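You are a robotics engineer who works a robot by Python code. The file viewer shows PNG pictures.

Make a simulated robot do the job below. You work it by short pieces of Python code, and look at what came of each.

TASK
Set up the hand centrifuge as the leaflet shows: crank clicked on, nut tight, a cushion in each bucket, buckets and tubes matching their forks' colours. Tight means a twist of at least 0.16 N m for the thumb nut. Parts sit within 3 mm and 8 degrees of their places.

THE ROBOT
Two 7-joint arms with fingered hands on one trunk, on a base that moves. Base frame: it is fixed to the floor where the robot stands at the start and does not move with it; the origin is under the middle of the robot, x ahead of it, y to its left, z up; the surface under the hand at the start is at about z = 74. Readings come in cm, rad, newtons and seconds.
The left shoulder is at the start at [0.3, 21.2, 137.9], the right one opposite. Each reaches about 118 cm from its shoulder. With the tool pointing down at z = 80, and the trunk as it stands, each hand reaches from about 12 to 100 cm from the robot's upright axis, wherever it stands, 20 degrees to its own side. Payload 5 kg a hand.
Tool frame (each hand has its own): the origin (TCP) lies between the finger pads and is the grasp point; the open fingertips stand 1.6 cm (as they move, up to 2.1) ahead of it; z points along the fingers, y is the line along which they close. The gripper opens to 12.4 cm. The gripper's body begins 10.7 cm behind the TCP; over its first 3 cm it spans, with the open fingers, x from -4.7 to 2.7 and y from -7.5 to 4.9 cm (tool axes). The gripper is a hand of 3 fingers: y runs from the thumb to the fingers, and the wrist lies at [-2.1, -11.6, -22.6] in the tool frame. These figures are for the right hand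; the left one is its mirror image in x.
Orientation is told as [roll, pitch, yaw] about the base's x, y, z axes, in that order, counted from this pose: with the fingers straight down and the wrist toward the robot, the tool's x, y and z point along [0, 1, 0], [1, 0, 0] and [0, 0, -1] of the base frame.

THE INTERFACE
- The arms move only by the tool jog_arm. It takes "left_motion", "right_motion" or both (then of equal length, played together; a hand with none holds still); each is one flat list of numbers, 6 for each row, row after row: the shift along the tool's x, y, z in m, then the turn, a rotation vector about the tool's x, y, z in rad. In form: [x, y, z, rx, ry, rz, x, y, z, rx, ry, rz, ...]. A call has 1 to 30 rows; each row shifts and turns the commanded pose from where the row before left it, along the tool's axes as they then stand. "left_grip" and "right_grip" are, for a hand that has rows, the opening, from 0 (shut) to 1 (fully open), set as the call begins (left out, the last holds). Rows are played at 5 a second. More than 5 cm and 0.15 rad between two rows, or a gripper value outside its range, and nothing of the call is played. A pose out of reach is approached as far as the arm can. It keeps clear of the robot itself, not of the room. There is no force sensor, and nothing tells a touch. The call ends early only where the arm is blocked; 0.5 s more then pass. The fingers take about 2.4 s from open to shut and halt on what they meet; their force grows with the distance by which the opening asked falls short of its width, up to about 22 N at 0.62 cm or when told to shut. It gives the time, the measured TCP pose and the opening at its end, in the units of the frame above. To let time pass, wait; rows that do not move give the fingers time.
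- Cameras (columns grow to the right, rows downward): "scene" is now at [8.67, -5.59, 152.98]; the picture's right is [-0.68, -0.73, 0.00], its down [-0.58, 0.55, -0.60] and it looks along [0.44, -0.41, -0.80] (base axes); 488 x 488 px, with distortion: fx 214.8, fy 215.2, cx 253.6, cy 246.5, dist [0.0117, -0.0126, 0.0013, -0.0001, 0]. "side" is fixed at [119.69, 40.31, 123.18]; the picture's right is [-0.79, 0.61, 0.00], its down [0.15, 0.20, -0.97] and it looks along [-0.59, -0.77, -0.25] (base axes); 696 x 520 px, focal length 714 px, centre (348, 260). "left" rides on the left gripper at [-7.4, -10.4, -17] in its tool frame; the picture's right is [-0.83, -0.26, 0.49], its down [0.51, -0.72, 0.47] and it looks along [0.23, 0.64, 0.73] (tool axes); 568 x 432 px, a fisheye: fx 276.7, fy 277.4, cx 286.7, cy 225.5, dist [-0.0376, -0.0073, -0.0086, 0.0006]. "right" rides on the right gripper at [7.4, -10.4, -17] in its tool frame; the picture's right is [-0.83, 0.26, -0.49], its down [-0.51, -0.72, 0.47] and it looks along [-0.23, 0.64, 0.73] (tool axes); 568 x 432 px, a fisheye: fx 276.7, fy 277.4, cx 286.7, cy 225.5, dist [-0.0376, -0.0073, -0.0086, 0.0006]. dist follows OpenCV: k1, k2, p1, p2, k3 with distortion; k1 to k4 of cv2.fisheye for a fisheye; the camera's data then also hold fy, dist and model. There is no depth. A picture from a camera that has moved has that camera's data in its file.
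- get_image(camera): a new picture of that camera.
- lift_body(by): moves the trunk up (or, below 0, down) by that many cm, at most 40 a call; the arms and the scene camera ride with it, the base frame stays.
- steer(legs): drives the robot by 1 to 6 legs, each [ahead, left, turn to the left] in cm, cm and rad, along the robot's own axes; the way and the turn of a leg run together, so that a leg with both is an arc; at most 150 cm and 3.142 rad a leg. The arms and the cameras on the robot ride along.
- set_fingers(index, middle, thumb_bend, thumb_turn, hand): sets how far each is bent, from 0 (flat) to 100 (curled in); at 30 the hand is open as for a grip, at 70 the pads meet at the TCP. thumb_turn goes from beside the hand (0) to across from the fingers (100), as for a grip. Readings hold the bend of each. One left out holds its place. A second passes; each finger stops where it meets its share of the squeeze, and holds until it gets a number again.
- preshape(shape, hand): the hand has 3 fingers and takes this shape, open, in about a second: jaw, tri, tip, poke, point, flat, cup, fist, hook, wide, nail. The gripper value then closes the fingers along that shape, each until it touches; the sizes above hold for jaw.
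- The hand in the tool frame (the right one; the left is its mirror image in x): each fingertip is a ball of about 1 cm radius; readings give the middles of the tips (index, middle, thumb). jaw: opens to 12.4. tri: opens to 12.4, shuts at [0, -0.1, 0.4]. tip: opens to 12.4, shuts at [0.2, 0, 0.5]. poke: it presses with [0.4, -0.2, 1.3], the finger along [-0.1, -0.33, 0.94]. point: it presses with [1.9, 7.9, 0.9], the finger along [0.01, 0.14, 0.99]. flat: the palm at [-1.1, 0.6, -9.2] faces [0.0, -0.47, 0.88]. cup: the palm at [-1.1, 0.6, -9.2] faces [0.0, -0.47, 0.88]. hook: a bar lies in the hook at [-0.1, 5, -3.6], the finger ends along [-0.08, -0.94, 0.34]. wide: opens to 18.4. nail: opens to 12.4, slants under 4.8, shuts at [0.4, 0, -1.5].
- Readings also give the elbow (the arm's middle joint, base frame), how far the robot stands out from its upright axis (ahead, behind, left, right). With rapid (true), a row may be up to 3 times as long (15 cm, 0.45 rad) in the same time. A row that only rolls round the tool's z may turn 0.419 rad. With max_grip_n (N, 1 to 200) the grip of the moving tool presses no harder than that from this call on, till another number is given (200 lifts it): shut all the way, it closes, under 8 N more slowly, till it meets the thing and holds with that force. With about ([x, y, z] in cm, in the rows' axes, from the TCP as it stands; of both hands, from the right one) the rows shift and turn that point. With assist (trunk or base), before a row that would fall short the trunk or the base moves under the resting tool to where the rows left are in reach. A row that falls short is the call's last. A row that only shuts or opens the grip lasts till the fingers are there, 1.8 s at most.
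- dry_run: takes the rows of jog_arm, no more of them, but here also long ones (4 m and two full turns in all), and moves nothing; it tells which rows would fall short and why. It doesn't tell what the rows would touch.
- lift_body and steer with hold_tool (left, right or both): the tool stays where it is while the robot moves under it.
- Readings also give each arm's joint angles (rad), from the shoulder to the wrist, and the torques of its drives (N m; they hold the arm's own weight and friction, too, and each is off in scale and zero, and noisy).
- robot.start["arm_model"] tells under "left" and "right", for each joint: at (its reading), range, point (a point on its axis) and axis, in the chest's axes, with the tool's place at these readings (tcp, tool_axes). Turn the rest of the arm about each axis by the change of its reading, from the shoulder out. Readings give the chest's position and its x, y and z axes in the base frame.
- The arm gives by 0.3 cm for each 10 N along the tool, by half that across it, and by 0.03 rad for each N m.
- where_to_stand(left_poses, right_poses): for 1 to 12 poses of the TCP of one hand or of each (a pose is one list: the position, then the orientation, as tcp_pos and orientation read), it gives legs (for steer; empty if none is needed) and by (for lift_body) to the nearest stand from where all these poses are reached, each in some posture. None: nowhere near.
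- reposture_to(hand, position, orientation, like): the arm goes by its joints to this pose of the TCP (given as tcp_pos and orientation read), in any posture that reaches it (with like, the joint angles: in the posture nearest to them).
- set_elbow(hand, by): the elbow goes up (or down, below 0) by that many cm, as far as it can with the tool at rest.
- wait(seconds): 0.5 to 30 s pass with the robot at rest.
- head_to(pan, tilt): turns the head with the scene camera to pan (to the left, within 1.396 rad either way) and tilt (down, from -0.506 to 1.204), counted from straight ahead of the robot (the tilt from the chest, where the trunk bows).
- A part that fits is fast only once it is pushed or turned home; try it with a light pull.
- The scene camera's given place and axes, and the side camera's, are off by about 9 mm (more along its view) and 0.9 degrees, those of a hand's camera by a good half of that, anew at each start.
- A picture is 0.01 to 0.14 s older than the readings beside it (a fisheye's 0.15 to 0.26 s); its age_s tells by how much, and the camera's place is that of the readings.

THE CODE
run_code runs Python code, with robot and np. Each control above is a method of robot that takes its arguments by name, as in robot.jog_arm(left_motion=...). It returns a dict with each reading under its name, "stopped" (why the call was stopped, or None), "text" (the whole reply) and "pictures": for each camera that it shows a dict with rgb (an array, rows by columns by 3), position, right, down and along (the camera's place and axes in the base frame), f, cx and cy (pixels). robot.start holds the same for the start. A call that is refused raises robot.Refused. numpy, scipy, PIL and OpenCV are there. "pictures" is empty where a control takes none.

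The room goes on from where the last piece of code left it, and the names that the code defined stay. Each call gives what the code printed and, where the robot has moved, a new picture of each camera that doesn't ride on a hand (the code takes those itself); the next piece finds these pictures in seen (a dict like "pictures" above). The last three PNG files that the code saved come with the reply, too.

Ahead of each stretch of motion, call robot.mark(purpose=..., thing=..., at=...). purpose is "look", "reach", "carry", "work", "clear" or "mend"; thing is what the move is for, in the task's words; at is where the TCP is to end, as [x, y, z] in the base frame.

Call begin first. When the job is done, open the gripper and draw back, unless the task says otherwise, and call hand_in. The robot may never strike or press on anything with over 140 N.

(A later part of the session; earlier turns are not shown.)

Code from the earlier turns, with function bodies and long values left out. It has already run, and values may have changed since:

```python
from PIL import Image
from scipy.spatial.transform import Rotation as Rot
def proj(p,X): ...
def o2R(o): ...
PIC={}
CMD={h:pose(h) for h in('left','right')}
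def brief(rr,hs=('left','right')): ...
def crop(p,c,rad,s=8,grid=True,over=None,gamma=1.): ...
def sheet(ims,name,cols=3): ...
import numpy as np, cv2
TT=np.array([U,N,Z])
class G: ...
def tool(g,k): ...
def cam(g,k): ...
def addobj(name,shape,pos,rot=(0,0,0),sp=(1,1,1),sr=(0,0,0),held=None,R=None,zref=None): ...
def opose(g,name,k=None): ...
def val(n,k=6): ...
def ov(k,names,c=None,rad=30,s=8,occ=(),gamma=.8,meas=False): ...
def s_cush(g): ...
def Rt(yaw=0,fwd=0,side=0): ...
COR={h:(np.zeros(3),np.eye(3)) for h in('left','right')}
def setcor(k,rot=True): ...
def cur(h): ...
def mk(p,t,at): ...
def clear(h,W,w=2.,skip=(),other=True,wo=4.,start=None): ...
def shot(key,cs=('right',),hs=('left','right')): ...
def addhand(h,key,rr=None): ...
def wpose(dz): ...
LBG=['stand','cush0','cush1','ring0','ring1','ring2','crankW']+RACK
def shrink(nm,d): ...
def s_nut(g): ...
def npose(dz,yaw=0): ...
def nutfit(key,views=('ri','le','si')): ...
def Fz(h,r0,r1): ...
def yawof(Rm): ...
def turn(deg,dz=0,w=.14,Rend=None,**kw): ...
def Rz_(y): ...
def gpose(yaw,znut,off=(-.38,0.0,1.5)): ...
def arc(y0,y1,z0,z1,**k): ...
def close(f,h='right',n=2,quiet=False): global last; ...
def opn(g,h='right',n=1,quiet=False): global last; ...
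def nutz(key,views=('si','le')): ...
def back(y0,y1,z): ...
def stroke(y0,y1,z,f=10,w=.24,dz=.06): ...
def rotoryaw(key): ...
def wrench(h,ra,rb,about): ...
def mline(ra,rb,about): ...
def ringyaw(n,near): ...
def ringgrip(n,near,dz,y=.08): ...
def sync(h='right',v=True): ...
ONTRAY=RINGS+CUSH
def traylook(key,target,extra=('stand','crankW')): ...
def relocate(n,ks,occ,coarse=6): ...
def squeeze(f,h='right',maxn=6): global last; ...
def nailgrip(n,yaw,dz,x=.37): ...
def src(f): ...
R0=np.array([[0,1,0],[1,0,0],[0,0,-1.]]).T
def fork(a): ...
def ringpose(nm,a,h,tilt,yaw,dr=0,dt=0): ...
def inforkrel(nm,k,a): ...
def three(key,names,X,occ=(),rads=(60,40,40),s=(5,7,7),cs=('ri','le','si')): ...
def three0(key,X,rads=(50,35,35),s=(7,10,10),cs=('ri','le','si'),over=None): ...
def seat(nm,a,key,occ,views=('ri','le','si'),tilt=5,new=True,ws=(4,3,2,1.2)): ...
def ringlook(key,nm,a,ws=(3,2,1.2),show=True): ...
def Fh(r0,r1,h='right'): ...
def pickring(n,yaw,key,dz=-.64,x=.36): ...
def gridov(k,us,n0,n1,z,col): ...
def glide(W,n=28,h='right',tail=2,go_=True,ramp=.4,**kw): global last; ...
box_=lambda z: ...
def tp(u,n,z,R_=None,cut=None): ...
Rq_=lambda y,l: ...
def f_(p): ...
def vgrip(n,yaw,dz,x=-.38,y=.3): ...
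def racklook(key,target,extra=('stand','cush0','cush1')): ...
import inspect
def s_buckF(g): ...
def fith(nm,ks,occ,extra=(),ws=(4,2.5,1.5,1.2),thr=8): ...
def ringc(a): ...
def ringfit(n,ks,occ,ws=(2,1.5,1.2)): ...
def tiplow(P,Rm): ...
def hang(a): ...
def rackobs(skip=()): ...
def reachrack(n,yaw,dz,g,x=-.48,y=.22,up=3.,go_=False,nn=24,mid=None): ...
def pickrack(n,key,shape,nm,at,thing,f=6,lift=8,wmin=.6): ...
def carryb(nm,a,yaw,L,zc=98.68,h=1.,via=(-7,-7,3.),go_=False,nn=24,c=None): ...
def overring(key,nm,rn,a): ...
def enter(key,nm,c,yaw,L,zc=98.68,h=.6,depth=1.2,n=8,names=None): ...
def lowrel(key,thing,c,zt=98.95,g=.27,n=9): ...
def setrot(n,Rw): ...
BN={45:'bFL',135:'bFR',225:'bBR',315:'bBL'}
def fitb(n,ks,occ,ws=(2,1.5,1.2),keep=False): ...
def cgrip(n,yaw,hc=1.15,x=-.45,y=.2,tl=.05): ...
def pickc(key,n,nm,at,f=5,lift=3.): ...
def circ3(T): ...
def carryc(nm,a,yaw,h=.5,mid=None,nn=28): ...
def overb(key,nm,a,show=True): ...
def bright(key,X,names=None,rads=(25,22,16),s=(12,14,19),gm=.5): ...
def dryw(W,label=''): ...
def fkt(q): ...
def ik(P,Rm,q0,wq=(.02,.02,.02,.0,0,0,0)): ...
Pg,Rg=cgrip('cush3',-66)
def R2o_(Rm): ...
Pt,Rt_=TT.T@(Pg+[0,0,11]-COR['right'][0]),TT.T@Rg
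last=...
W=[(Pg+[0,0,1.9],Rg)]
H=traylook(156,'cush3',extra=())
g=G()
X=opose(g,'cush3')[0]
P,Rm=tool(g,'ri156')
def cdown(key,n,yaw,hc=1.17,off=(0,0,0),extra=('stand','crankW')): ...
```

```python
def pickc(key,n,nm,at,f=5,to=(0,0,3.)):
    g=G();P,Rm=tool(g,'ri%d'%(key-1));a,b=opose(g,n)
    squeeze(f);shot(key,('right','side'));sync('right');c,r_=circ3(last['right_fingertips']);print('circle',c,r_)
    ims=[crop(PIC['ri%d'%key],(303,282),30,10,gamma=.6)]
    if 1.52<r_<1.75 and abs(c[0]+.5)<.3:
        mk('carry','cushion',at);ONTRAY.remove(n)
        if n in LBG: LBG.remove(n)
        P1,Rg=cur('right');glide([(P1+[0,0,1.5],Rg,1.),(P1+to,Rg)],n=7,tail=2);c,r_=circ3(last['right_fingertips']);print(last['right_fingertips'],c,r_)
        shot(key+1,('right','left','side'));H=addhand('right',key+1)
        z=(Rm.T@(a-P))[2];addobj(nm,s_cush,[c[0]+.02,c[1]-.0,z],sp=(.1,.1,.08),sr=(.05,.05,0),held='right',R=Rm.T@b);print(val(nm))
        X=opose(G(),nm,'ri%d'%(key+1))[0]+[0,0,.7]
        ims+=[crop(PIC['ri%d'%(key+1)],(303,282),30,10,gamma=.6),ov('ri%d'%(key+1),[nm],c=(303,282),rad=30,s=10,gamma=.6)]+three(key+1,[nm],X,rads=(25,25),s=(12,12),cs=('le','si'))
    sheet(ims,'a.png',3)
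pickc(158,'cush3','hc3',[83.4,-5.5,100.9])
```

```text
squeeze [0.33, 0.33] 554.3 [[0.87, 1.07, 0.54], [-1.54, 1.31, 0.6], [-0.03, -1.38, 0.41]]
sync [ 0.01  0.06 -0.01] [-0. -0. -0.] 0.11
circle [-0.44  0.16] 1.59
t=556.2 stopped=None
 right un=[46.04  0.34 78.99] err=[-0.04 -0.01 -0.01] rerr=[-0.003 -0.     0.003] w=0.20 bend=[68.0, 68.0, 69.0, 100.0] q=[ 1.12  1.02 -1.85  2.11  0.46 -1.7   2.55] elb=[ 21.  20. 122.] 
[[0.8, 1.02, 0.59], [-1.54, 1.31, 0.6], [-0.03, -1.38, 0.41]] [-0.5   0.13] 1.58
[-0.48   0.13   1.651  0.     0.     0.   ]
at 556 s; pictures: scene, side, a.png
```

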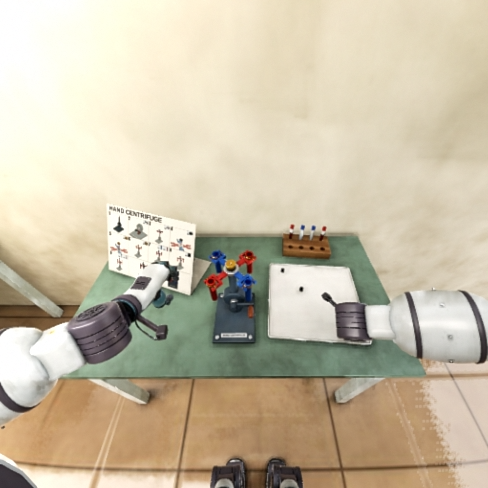

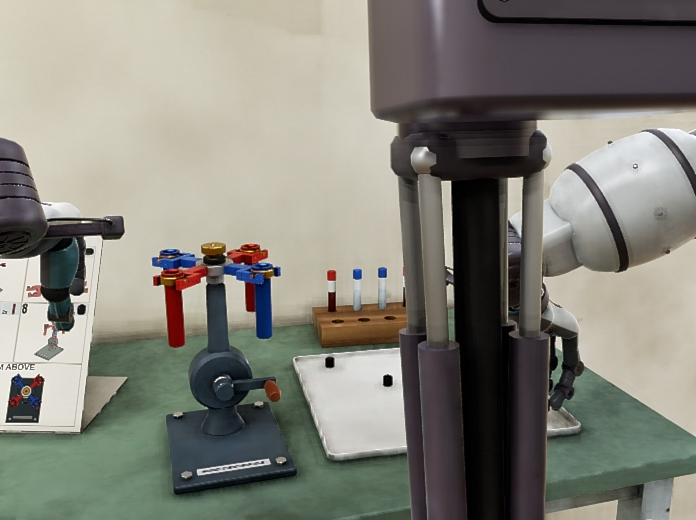

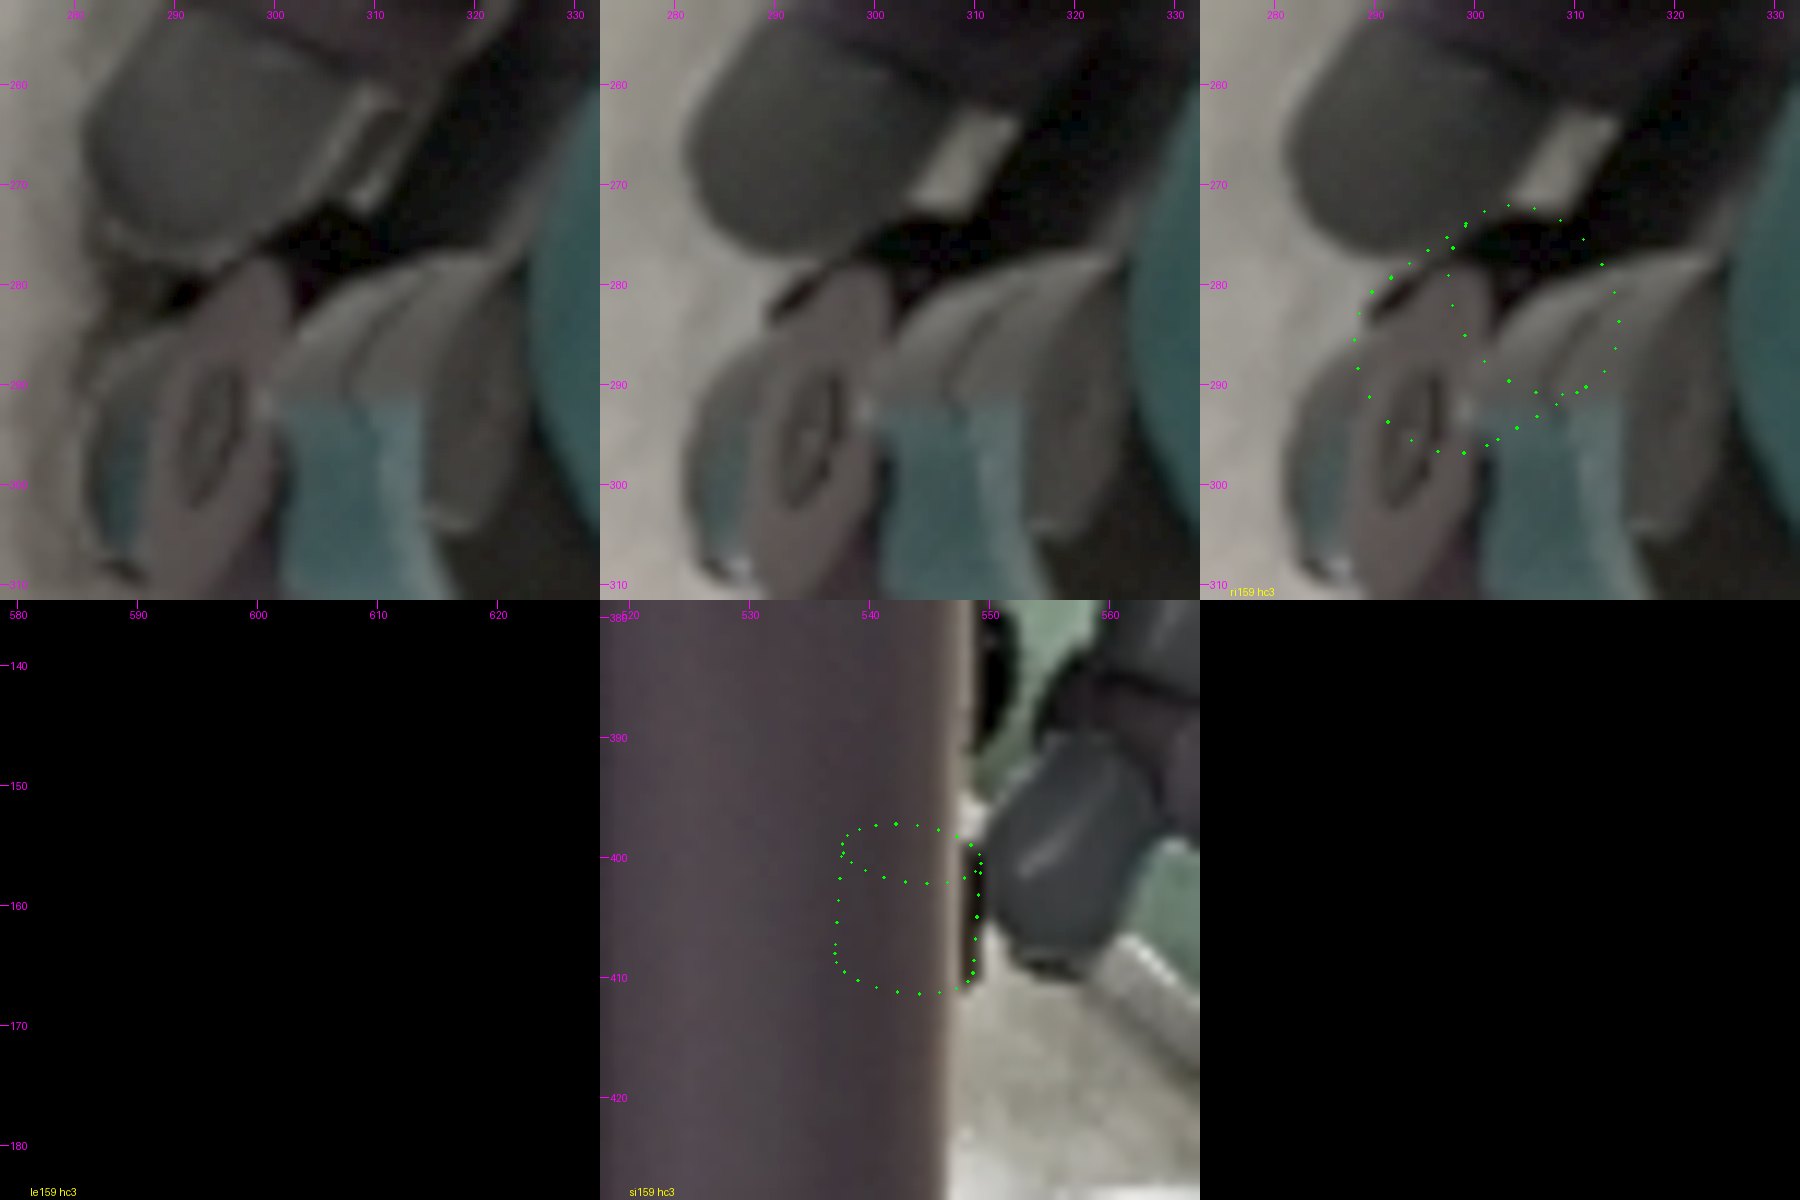

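```python
W=carryc('hc3',135,45,mid=lambda P,Rg,Ph,Rh:[(np.array([51,-4,88.]),Rt(-38),7),(np.array([69,-6,104.5]),Rt(22),9)],nn=28)
def btest(W):
    t=dryw([w[:2] for w in W]+[(W[-1][0]+[0,0,6],Rt(35)),(np.array([60,-40,92.]),Rt(28))],'branch');return 'every row is in reach' in t
print(btest(W))
```

```text
{'column': (5.3, 5, [83.0, -5.0, 105.0]), 'rotor': (4.4, 5, [83.0, -5.0, 105.0]), 'hang': (3.7, 0, [81.0, -5.0, 105.0]), 'table': (2.9, 10, [46.0, 0.0, 79.0])}
max step [2.827 0.118] every row is in reach
branch every row is in reach
True
at 556 s; pictures: scene, side
```

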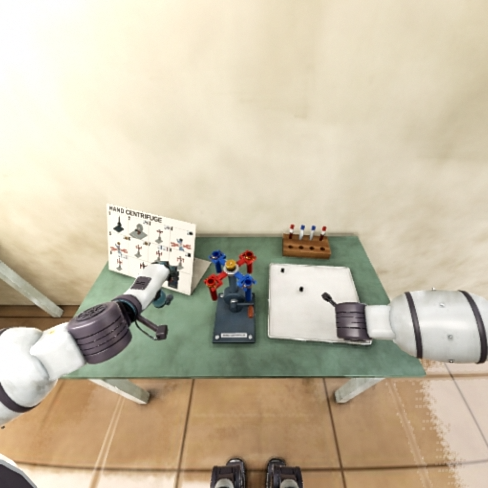

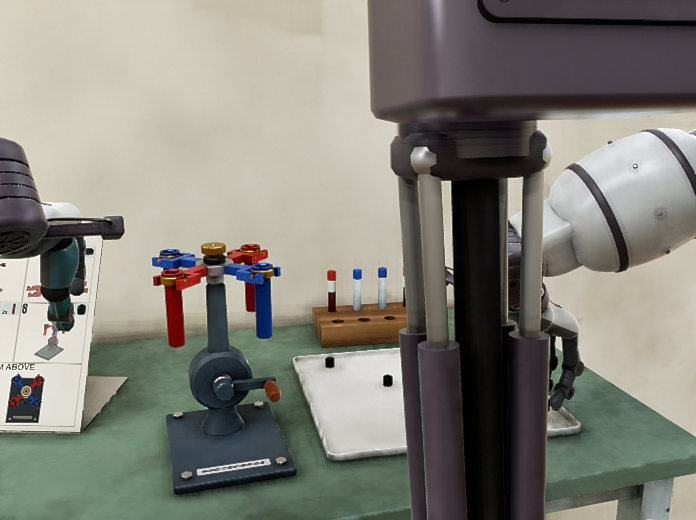

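```python
glide(W,n=27,tail=3);print(last['right_fingertips'],circ3(last['right_fingertips']))
H=overb(160,'hc3',135)
X=opose(G(),'bFR')[0]+[0,0,.6]
sheet(bright(160,X,gm=.6)+bright(160,X,['hc3','bFR'],gm=.6),'a.png',3)
```

```text
t=562.3 stopped=None
 right un=[ 83.35  -5.37 101.56] err=[-0.14 -0.02  0.07] rerr=[-0.002  0.004 -0.002] w=0.13 bend=[70.0, 68.0, 69.0, 100.0] q=[ 1.61  0.73 -1.86  2.28  0.69 -0.93  1.07] elb=[ 30.   5. 134.] 
[[0.81, 0.88, 0.46], [-1.56, 1.2, 0.4], [-0.13, -1.58, 0.4]] (array([-0.52, -0.02]), 1.61)
T [ 0.058 -0.001 -0.035 -0.001  0.004  0.   ] part [83.28 -5.83 99.87] mouth [83.25 -5.87 99.26] diff [0.03 0.04 0.61]
at 562 s; pictures: scene, side, a.png
```

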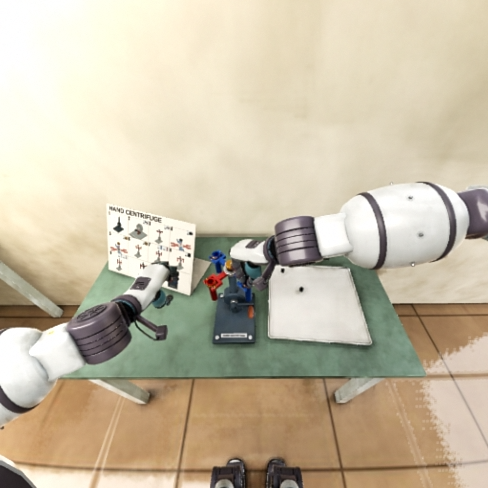

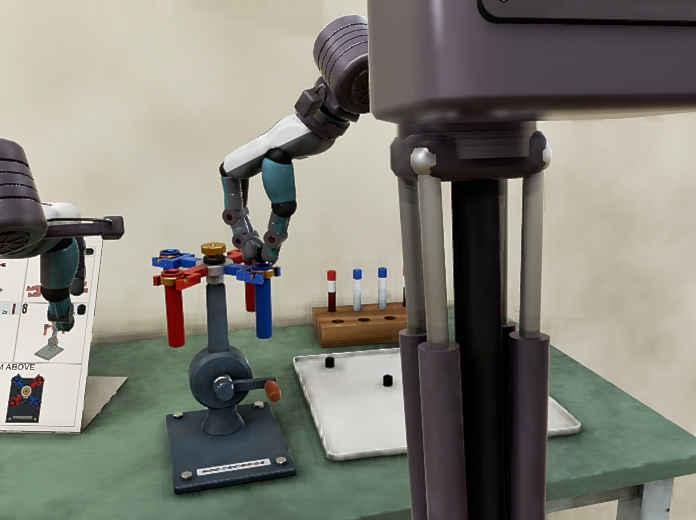

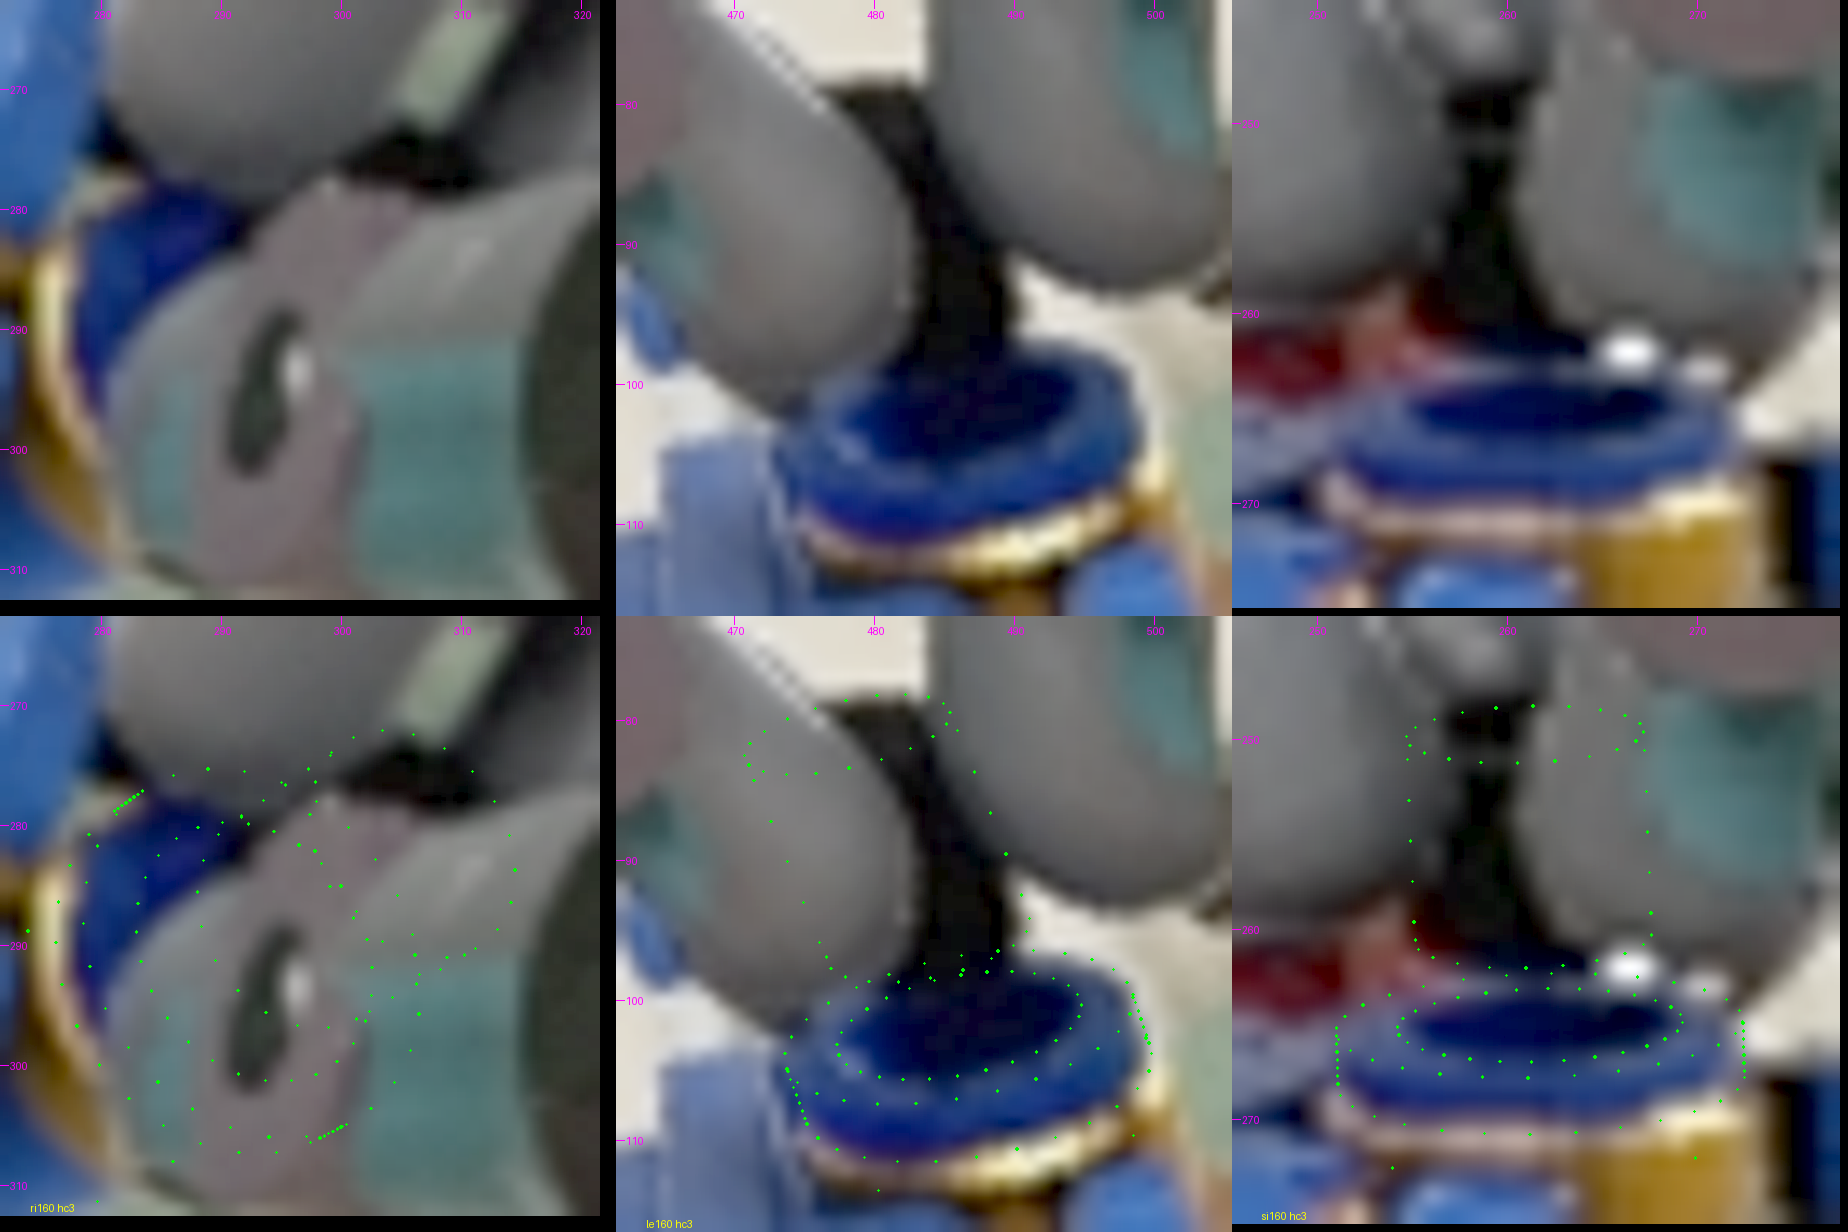

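```python
def cin(key,nm,a,d,dz):
    P,Rg=cur('right');r0=last
    glide([(P+[d[0],d[1],-.3*dz],Rg,.1),(P+[d[0],d[1],-dz],Rg)],n=5,tail=3);print(Fh(r0,last).round(1),last['right_fingertips'],circ3(last['right_fingertips']))
    H=overb(key,nm,a);X=opose(G(),BN[a])[0]+[0,0,.3]
    sheet(bright(key,X,gm=.6)+bright(key,X,[nm,BN[a]],gm=.6),'a.png',3)
cin(161,'hc3',135,(0,-.06),.68)
```

```text
t=564.0 stopped=None
 right un=[ 83.43  -5.38 100.89] err=[-0.06  0.03  0.08] rerr=[-0.002  0.004 -0.002] w=0.13 bend=[70.0, 68.0, 69.0, 100.0] q=[ 1.6   0.72 -1.86  2.27  0.68 -0.93  1.07] elb=[ 31.   5. 134.] 
[-0.4  0.2  1. ] [[0.81, 0.88, 0.46], [-1.56, 1.2, 0.4], [-0.13, -1.58, 0.4]] (array([-0.52, -0.02]), 1.61)
T [-0.001  0.038 -0.05  -0.     0.004  0.001] part [83.28 -5.85 99.17] mouth [83.25 -5.87 99.26] diff [ 0.03  0.02 -0.08]
at 564 s; pictures: scene, side, a.png
```

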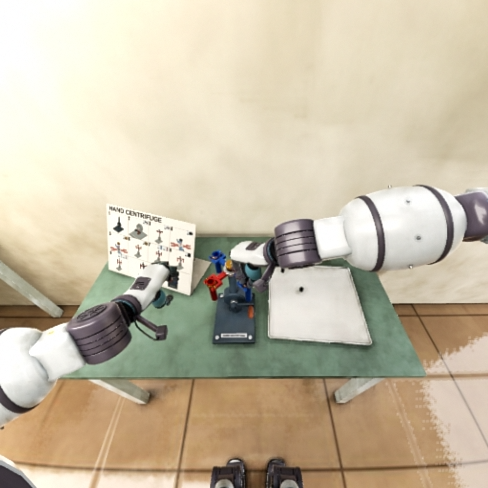

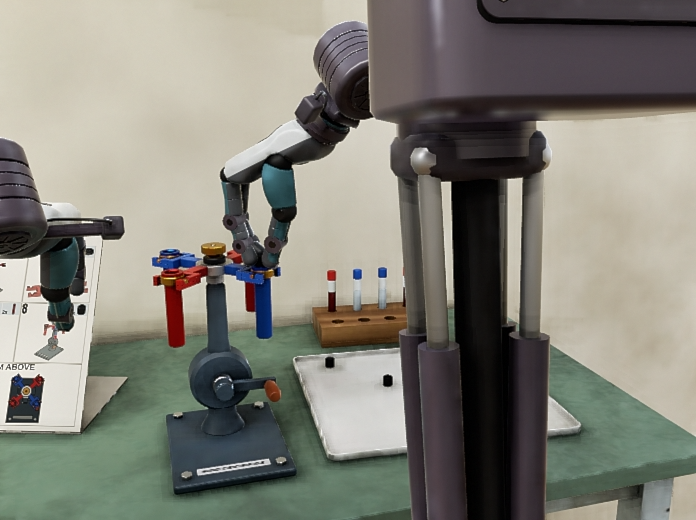

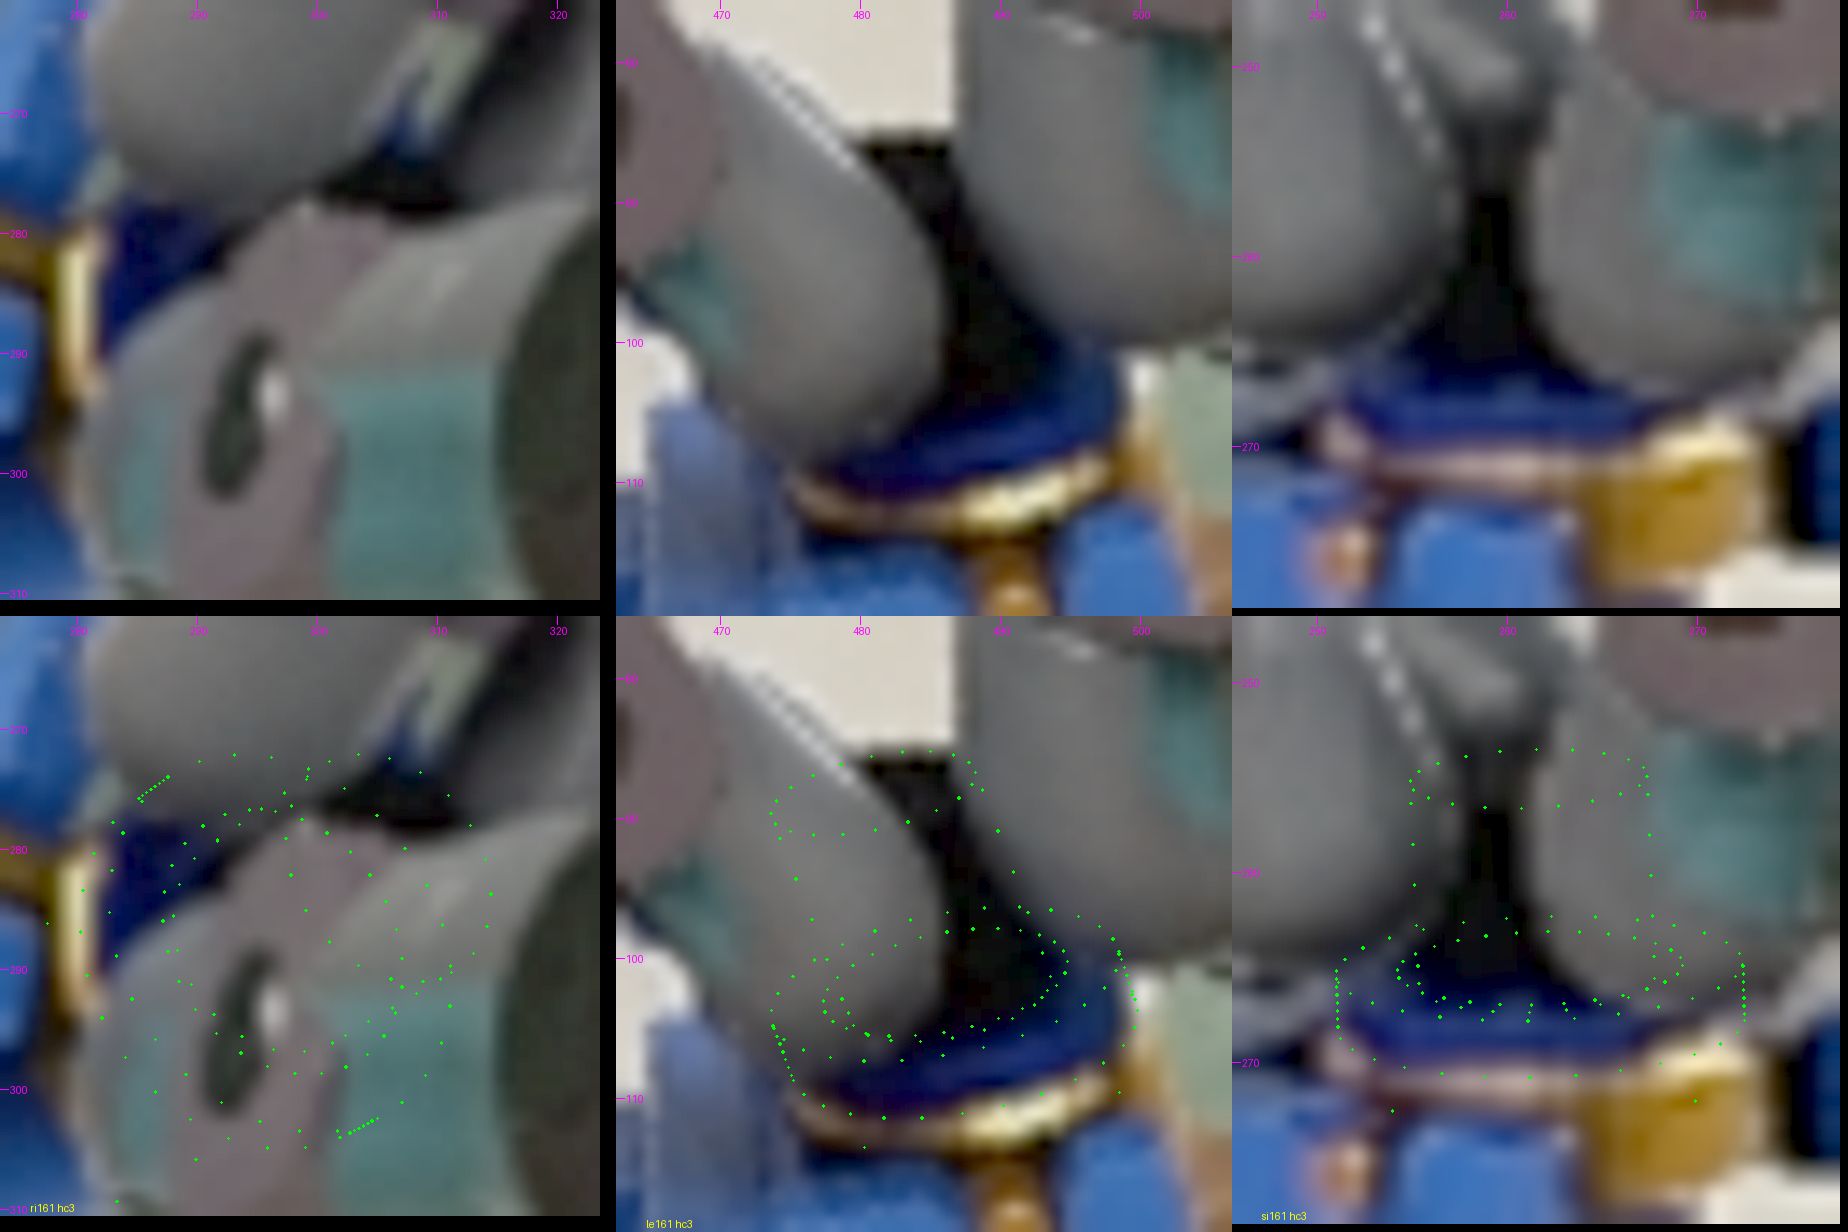

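```python
def crel(key,a):
    mk('clear','cushion',cur('right')[0]+[0,0,4]);opn(.125,n=1)
    shot(key,('right','left','side'));sheet(bright(key,opose(G(),BN[a])[0]+[0,0,.3],gm=.6),'a.png',3);sync('right')
crel(162,135)
CTRAY=(np.array([.0,-.05,-.02]),np.eye(3))
def reachc(n,yaw,mid,nn=22):
    COR['right']=CTRAY;P,Rc=cur('right');Pg,Rg=cgrip(n,yaw)
    W=[(P+[0,0,4.5],Rc,2.5)]+mid(Pg,Rg)+[(Pg+[0,0,10],Rg,6),(Pg+[0,0,1.9],Rg)]
    clear('right',W[1:]+[(Pg,Rg)],w=2.2,start=W[0][:2]);glide(W,n=nn,go_=False);return W,Pg
W,Pg=reachc('cush1',35,lambda Pg,Rg:[(np.array([71,-10,103.]),Rt(38),8)])
```

```text
t=565.4 stopped=None
 right un=[ 83.42  -5.38 100.9 ] err=[-0.07  0.03  0.09] rerr=[-0.002  0.004 -0.002] w=1.54 bend=[65.0, 65.0, 65.0, 100.0] q=[ 1.6   0.72 -1.86  2.27  0.68 -0.93  1.07] elb=[ 31.   5. 134.] 
[[0.87, 1.63, 0.49], [-1.45, 1.8, 0.51], [0.06, -1.9, 0.36]]
sync [ 0.   -0.08 -0.04] [0. 0. 0.] 0.12
{'column': (4.9, 5, [83.0, -6.0, 105.0]), 'rotor': (4.4, 0, [79.0, -7.0, 104.0]), 'hang': (4.1, 0, [80.0, -7.0, 105.0]), 'table': (-0.1, 10, [62.0, -19.0, 76.0])}
max step [3.181 0.027] every row is in reach
at 565 s; pictures: scene, side, a.png
```

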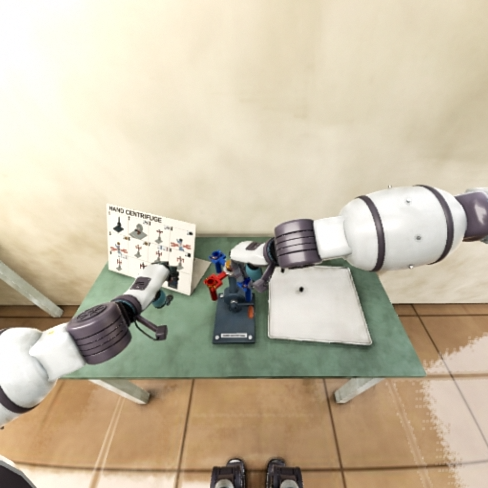

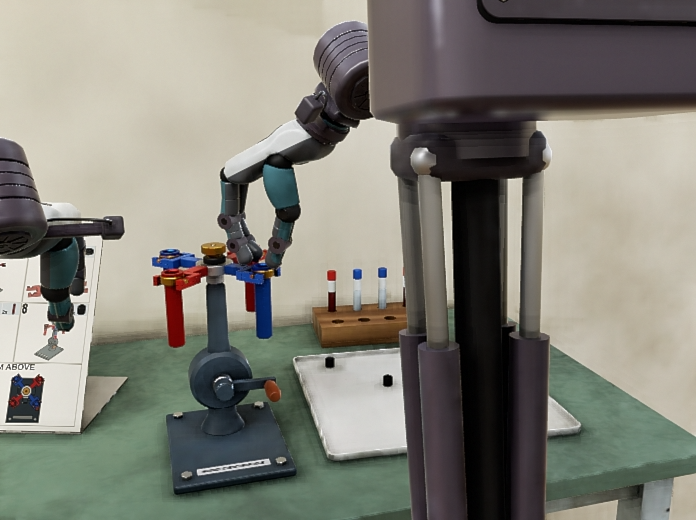

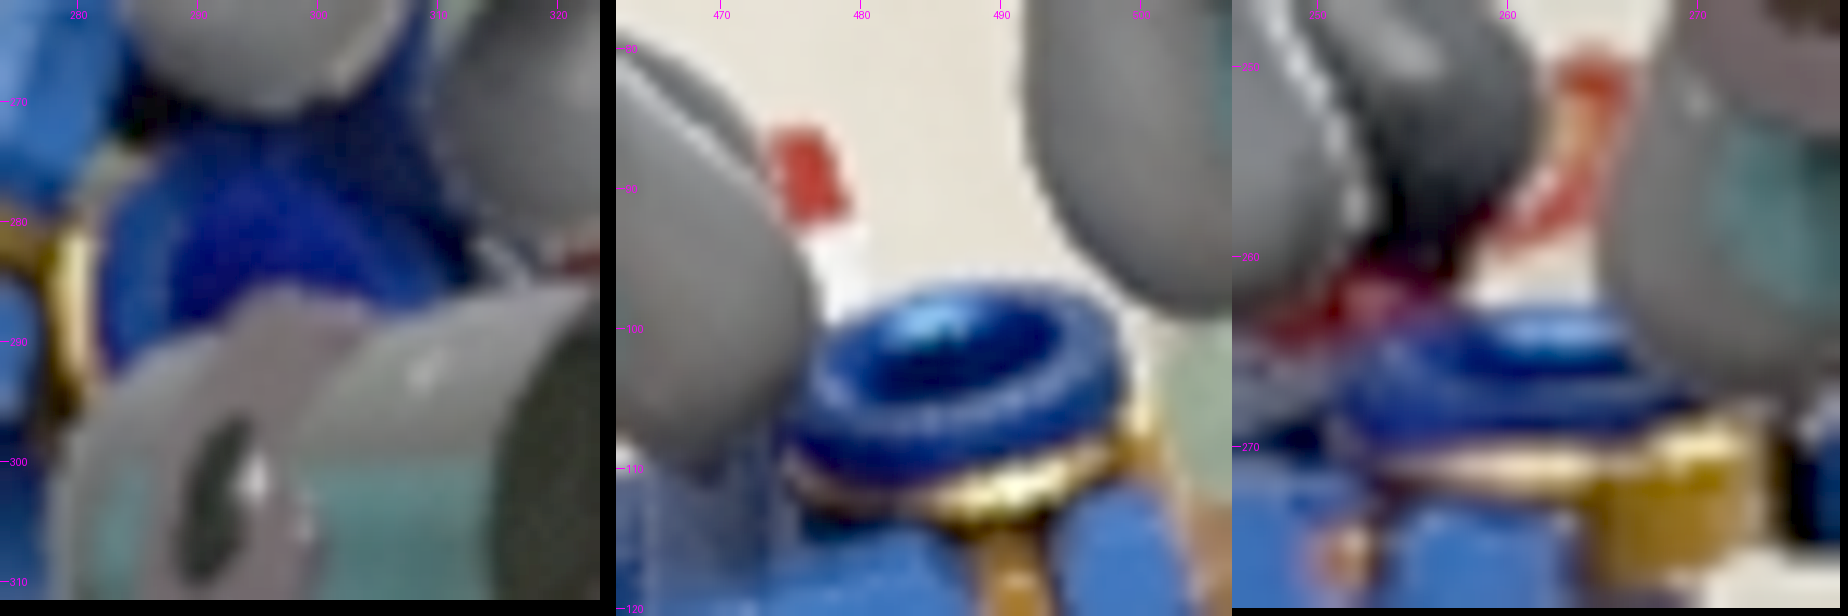

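```python
assert btest(W+[(Pg,W[-1][1]),(Pg+[0,0,10],W[-1][1]),(np.array([72,-18,104.]),Rt(45))])
mk('reach','cushion',Pg)
glide(W,n=22,tail=3,rg=.18)
def chover(key,n):
    shot(key,('right','left','side'));H=traylook(key,n);print(last['right_fingertips']);k='ri%d'%key
    g=G();X=opose(g,n)[0];P,Rm=tool(g,k);print('in tool',(Rm.T@(X+[0,0,1.15]-P)).round(2),(P-Pg).round(2))
    sheet([ov(k,[n],c=proj(cam(G(),k),X[None])[0],rad=45,s=8,occ=[H]),Image.fromarray(PIC[k]['rgb'])],'a.png',3)
chover(163,'cush1')
```

```text
branch every row is in reach
t=570.8 stopped=None
 right un=[ 61.93 -18.37  77.96] err=[0.02 0.15 0.04] rerr=[-0.005 -0.001  0.003] w=2.05 bend=[63.0, 63.0, 64.0, 100.0] q=[ 1.3   0.9  -1.91  1.74  0.54 -0.42  0.89] elb=[ 24.  14. 125.] 
cush1 [ 61.66  -19.001   0.      0.      0.      0.   ] T [-0.034  0.052  0.027  0.003 -0.003  0.   ]
[[0.93, 2.03, 0.49], [-1.58, 2.11, 0.47], [0.02, -2.16, 0.42]]
in tool [-0.48  0.27  2.32] [-0.08  0.16  1.93]
at 571 s; pictures: scene, side, a.png
```

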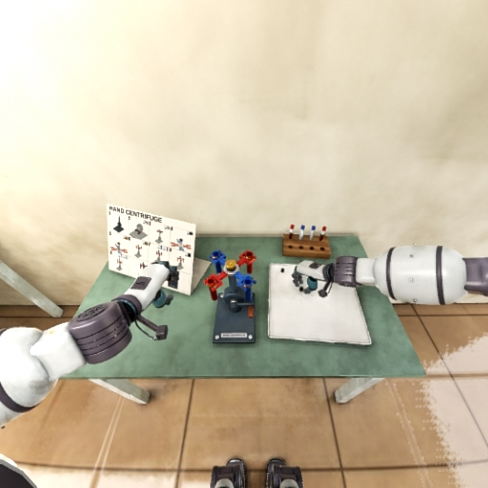

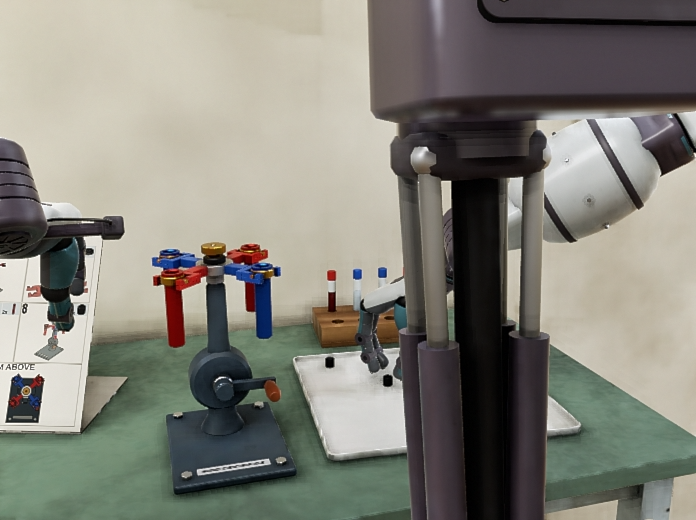

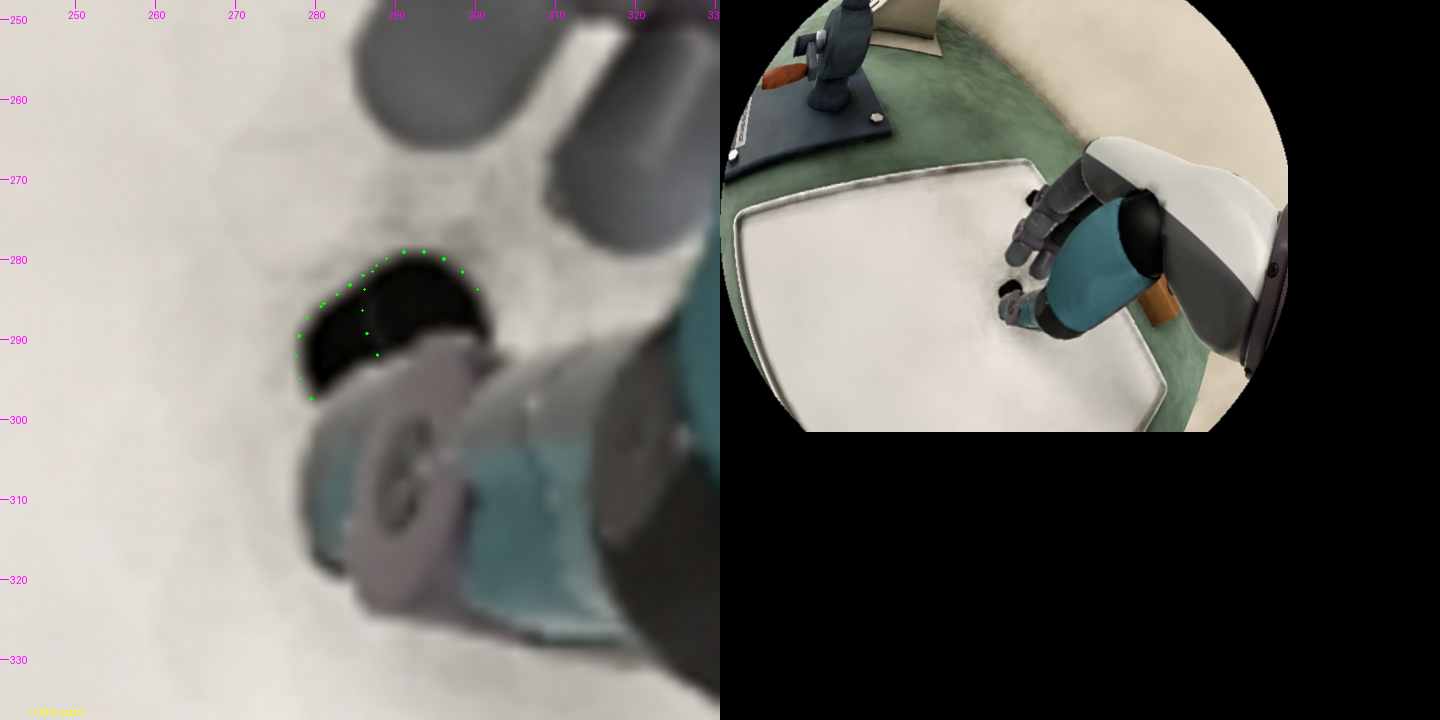

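```python
cdown(164,'cush1',35,hc=1.2)
g=G();P,Rm=tool(g,'ri164');d=Rm.T@(opose(g,'cush1')[0]+[0,0,1.17]-P)
if abs(d[0]+.47)<.2 and abs(d[1]-.18)<.2 and d[2]<.52: pickc(165,'cush1','hc1',[94.3,-16.5,100.9])
```

```text
cor right [-0.083  0.109  0.007] [-0.    -0.003  0.003]
tips at [[63.84, -19.71, 75.66], [61.83, -21.22, 75.69], [60.69, -16.8, 75.52]]
t=572.5 stopped=None
 right un=[ 61.97 -18.59  76.3 ] err=[-0.02  0.09  0.26] rerr=[-0.002 -0.005 -0.003] w=2.07 bend=[63.0, 63.0, 64.0, 100.0] q=[ 1.28  0.88 -1.91  1.71  0.5  -0.4   0.93] elb=[ 25.  13. 124.] 
[ 1.2 -1.5 -5. ]
cush1 [ 61.66  -19.001   0.      0.      0.      0.   ] T [-0.085  0.057 -0.049  0.001 -0.001 -0.   ]
in tool [-0.47  0.22  0.5 ] tips above floor [1.31 1.33 1.16]
at 573 s; pictures: scene, side, a.png
```

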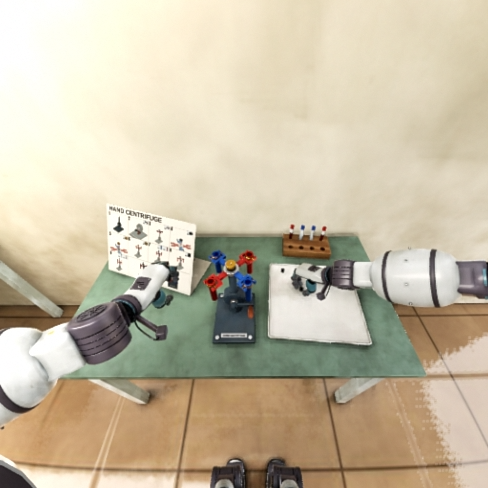

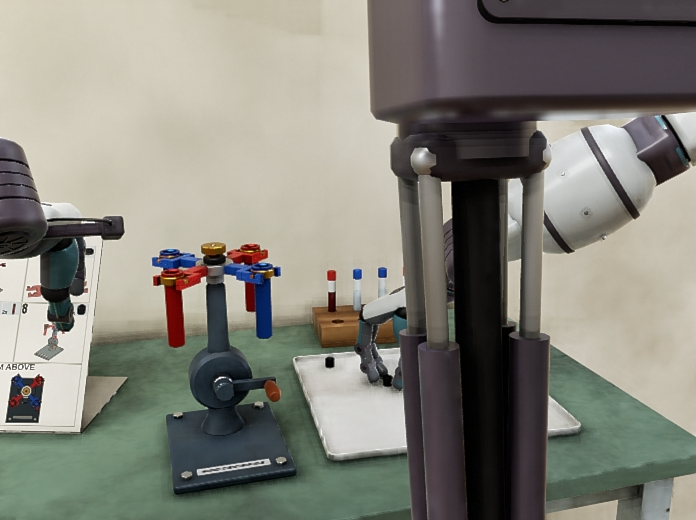

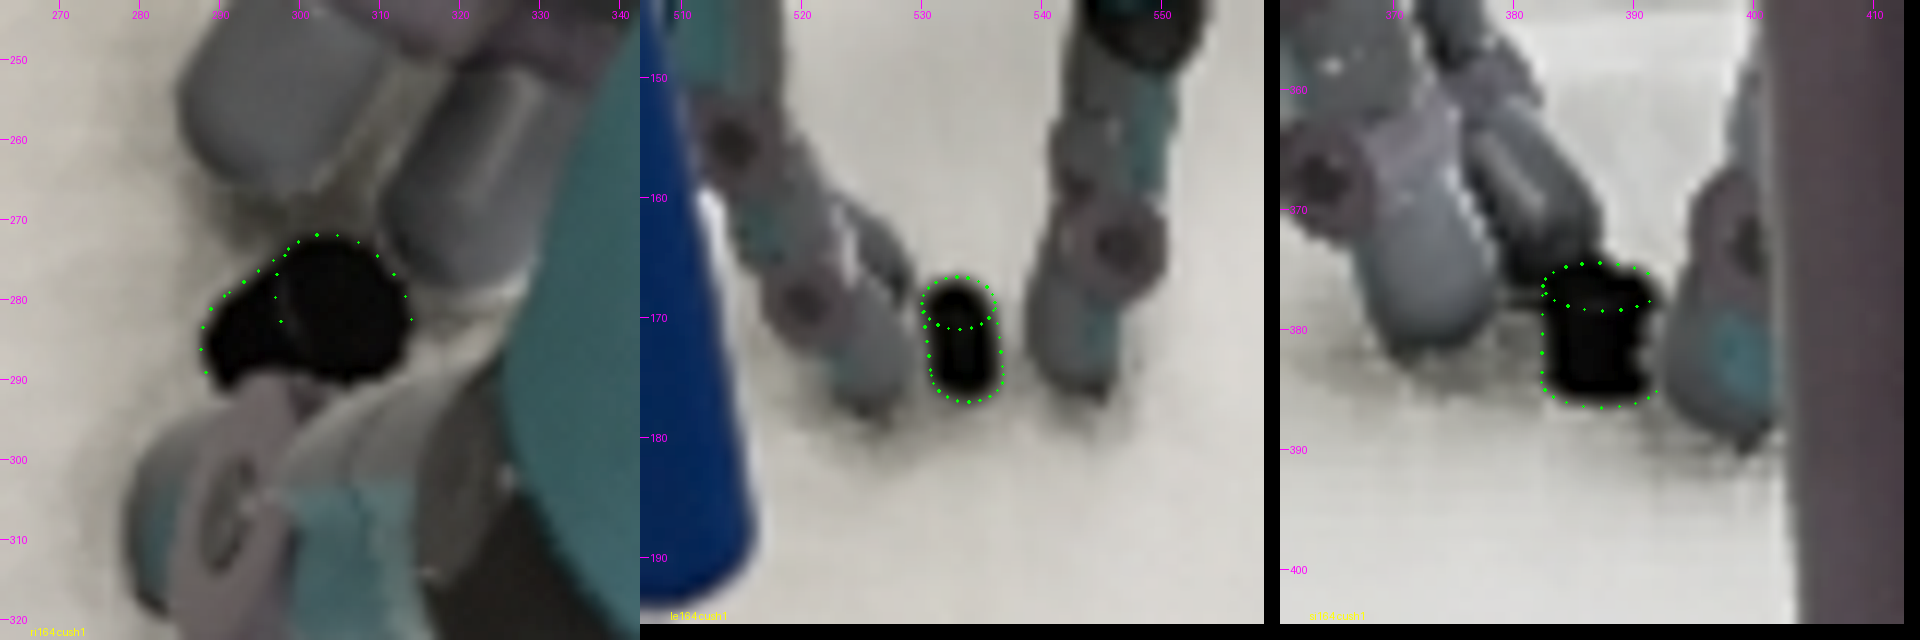

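```python
Pg2,Rg2=cgrip('cush1',35,hc=1.19,tl=.018);r0=last
glide([(Pg2,Rg2)],n=3,tail=2);print(Fh(r0,last).round(1))
shot(165,('right','left','side'));H=traylook(165,'cush1')
g=G();X=opose(g,'cush1')[0];P,Rm=tool(g,'ri165');T=np.array(last['right_fingertips']);hh=(P+T@Rm.T)[:,2]-X[2];d=Rm.T@(X+[0,0,1.17]-P)
print('in tool',d.round(2),'tips above floor',hh.round(2))
if abs(d[0]+.47)<.2 and abs(d[1]-.18)<.2 and hh.max()<1.27: pickc(166,'cush1','hc1',[94.3,-16.5,100.9])
```

```text
t=574.5 stopped=None
 right un=[ 61.97 -18.55  76.1 ] err=[-0.03  0.14  0.06] rerr=[-0.007 -0.004 -0.001] w=2.22 bend=[63.0, 63.0, 63.0, 100.0] q=[ 1.31  0.87 -1.94  1.7   0.55 -0.42  0.91] elb=[ 25.  12. 125.] 
[ 0.7 -1.1 -0.3]
cush1 [ 61.66  -19.001   0.      0.      0.      0.   ] T [ 0.019  0.015  0.02  -0.    -0.001 -0.   ]
in tool [-0.5   0.18  0.45] tips above floor [1.17 1.2  1.15]
squeeze [0.49, 0.36, 0.36] 577.0 [[0.91, 1.01, 0.51], [-1.6, 1.25, 0.44], [0.1, -1.42, 0.36]]
sync [-0.03  0.09 -0.04] [ 0. -0. -0.] 0.07
circle [-0.44  0.11] 1.62
t=578.9 stopped=None
 right un=[ 61.91 -18.8   79.04] err=[-0.06 -0.21  0.04] rerr=[-0.006 -0.003 -0.001] w=0.43 bend=[70.0, 68.0, 68.0, 100.0] q=[ 1.36  0.89 -1.95  1.75  0.6  -0.45  0.88] elb=[ 24.  12. 126.] 
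[[0.91, 1.01, 0.51], [-1.46, 1.21, 0.41], [-0.08, -1.39, 0.27]] [-0.36  0.13] 1.54
[-0.34   0.13   1.623  0.     0.     0.   ]
at 579 s; pictures: scene, side, a.png
```

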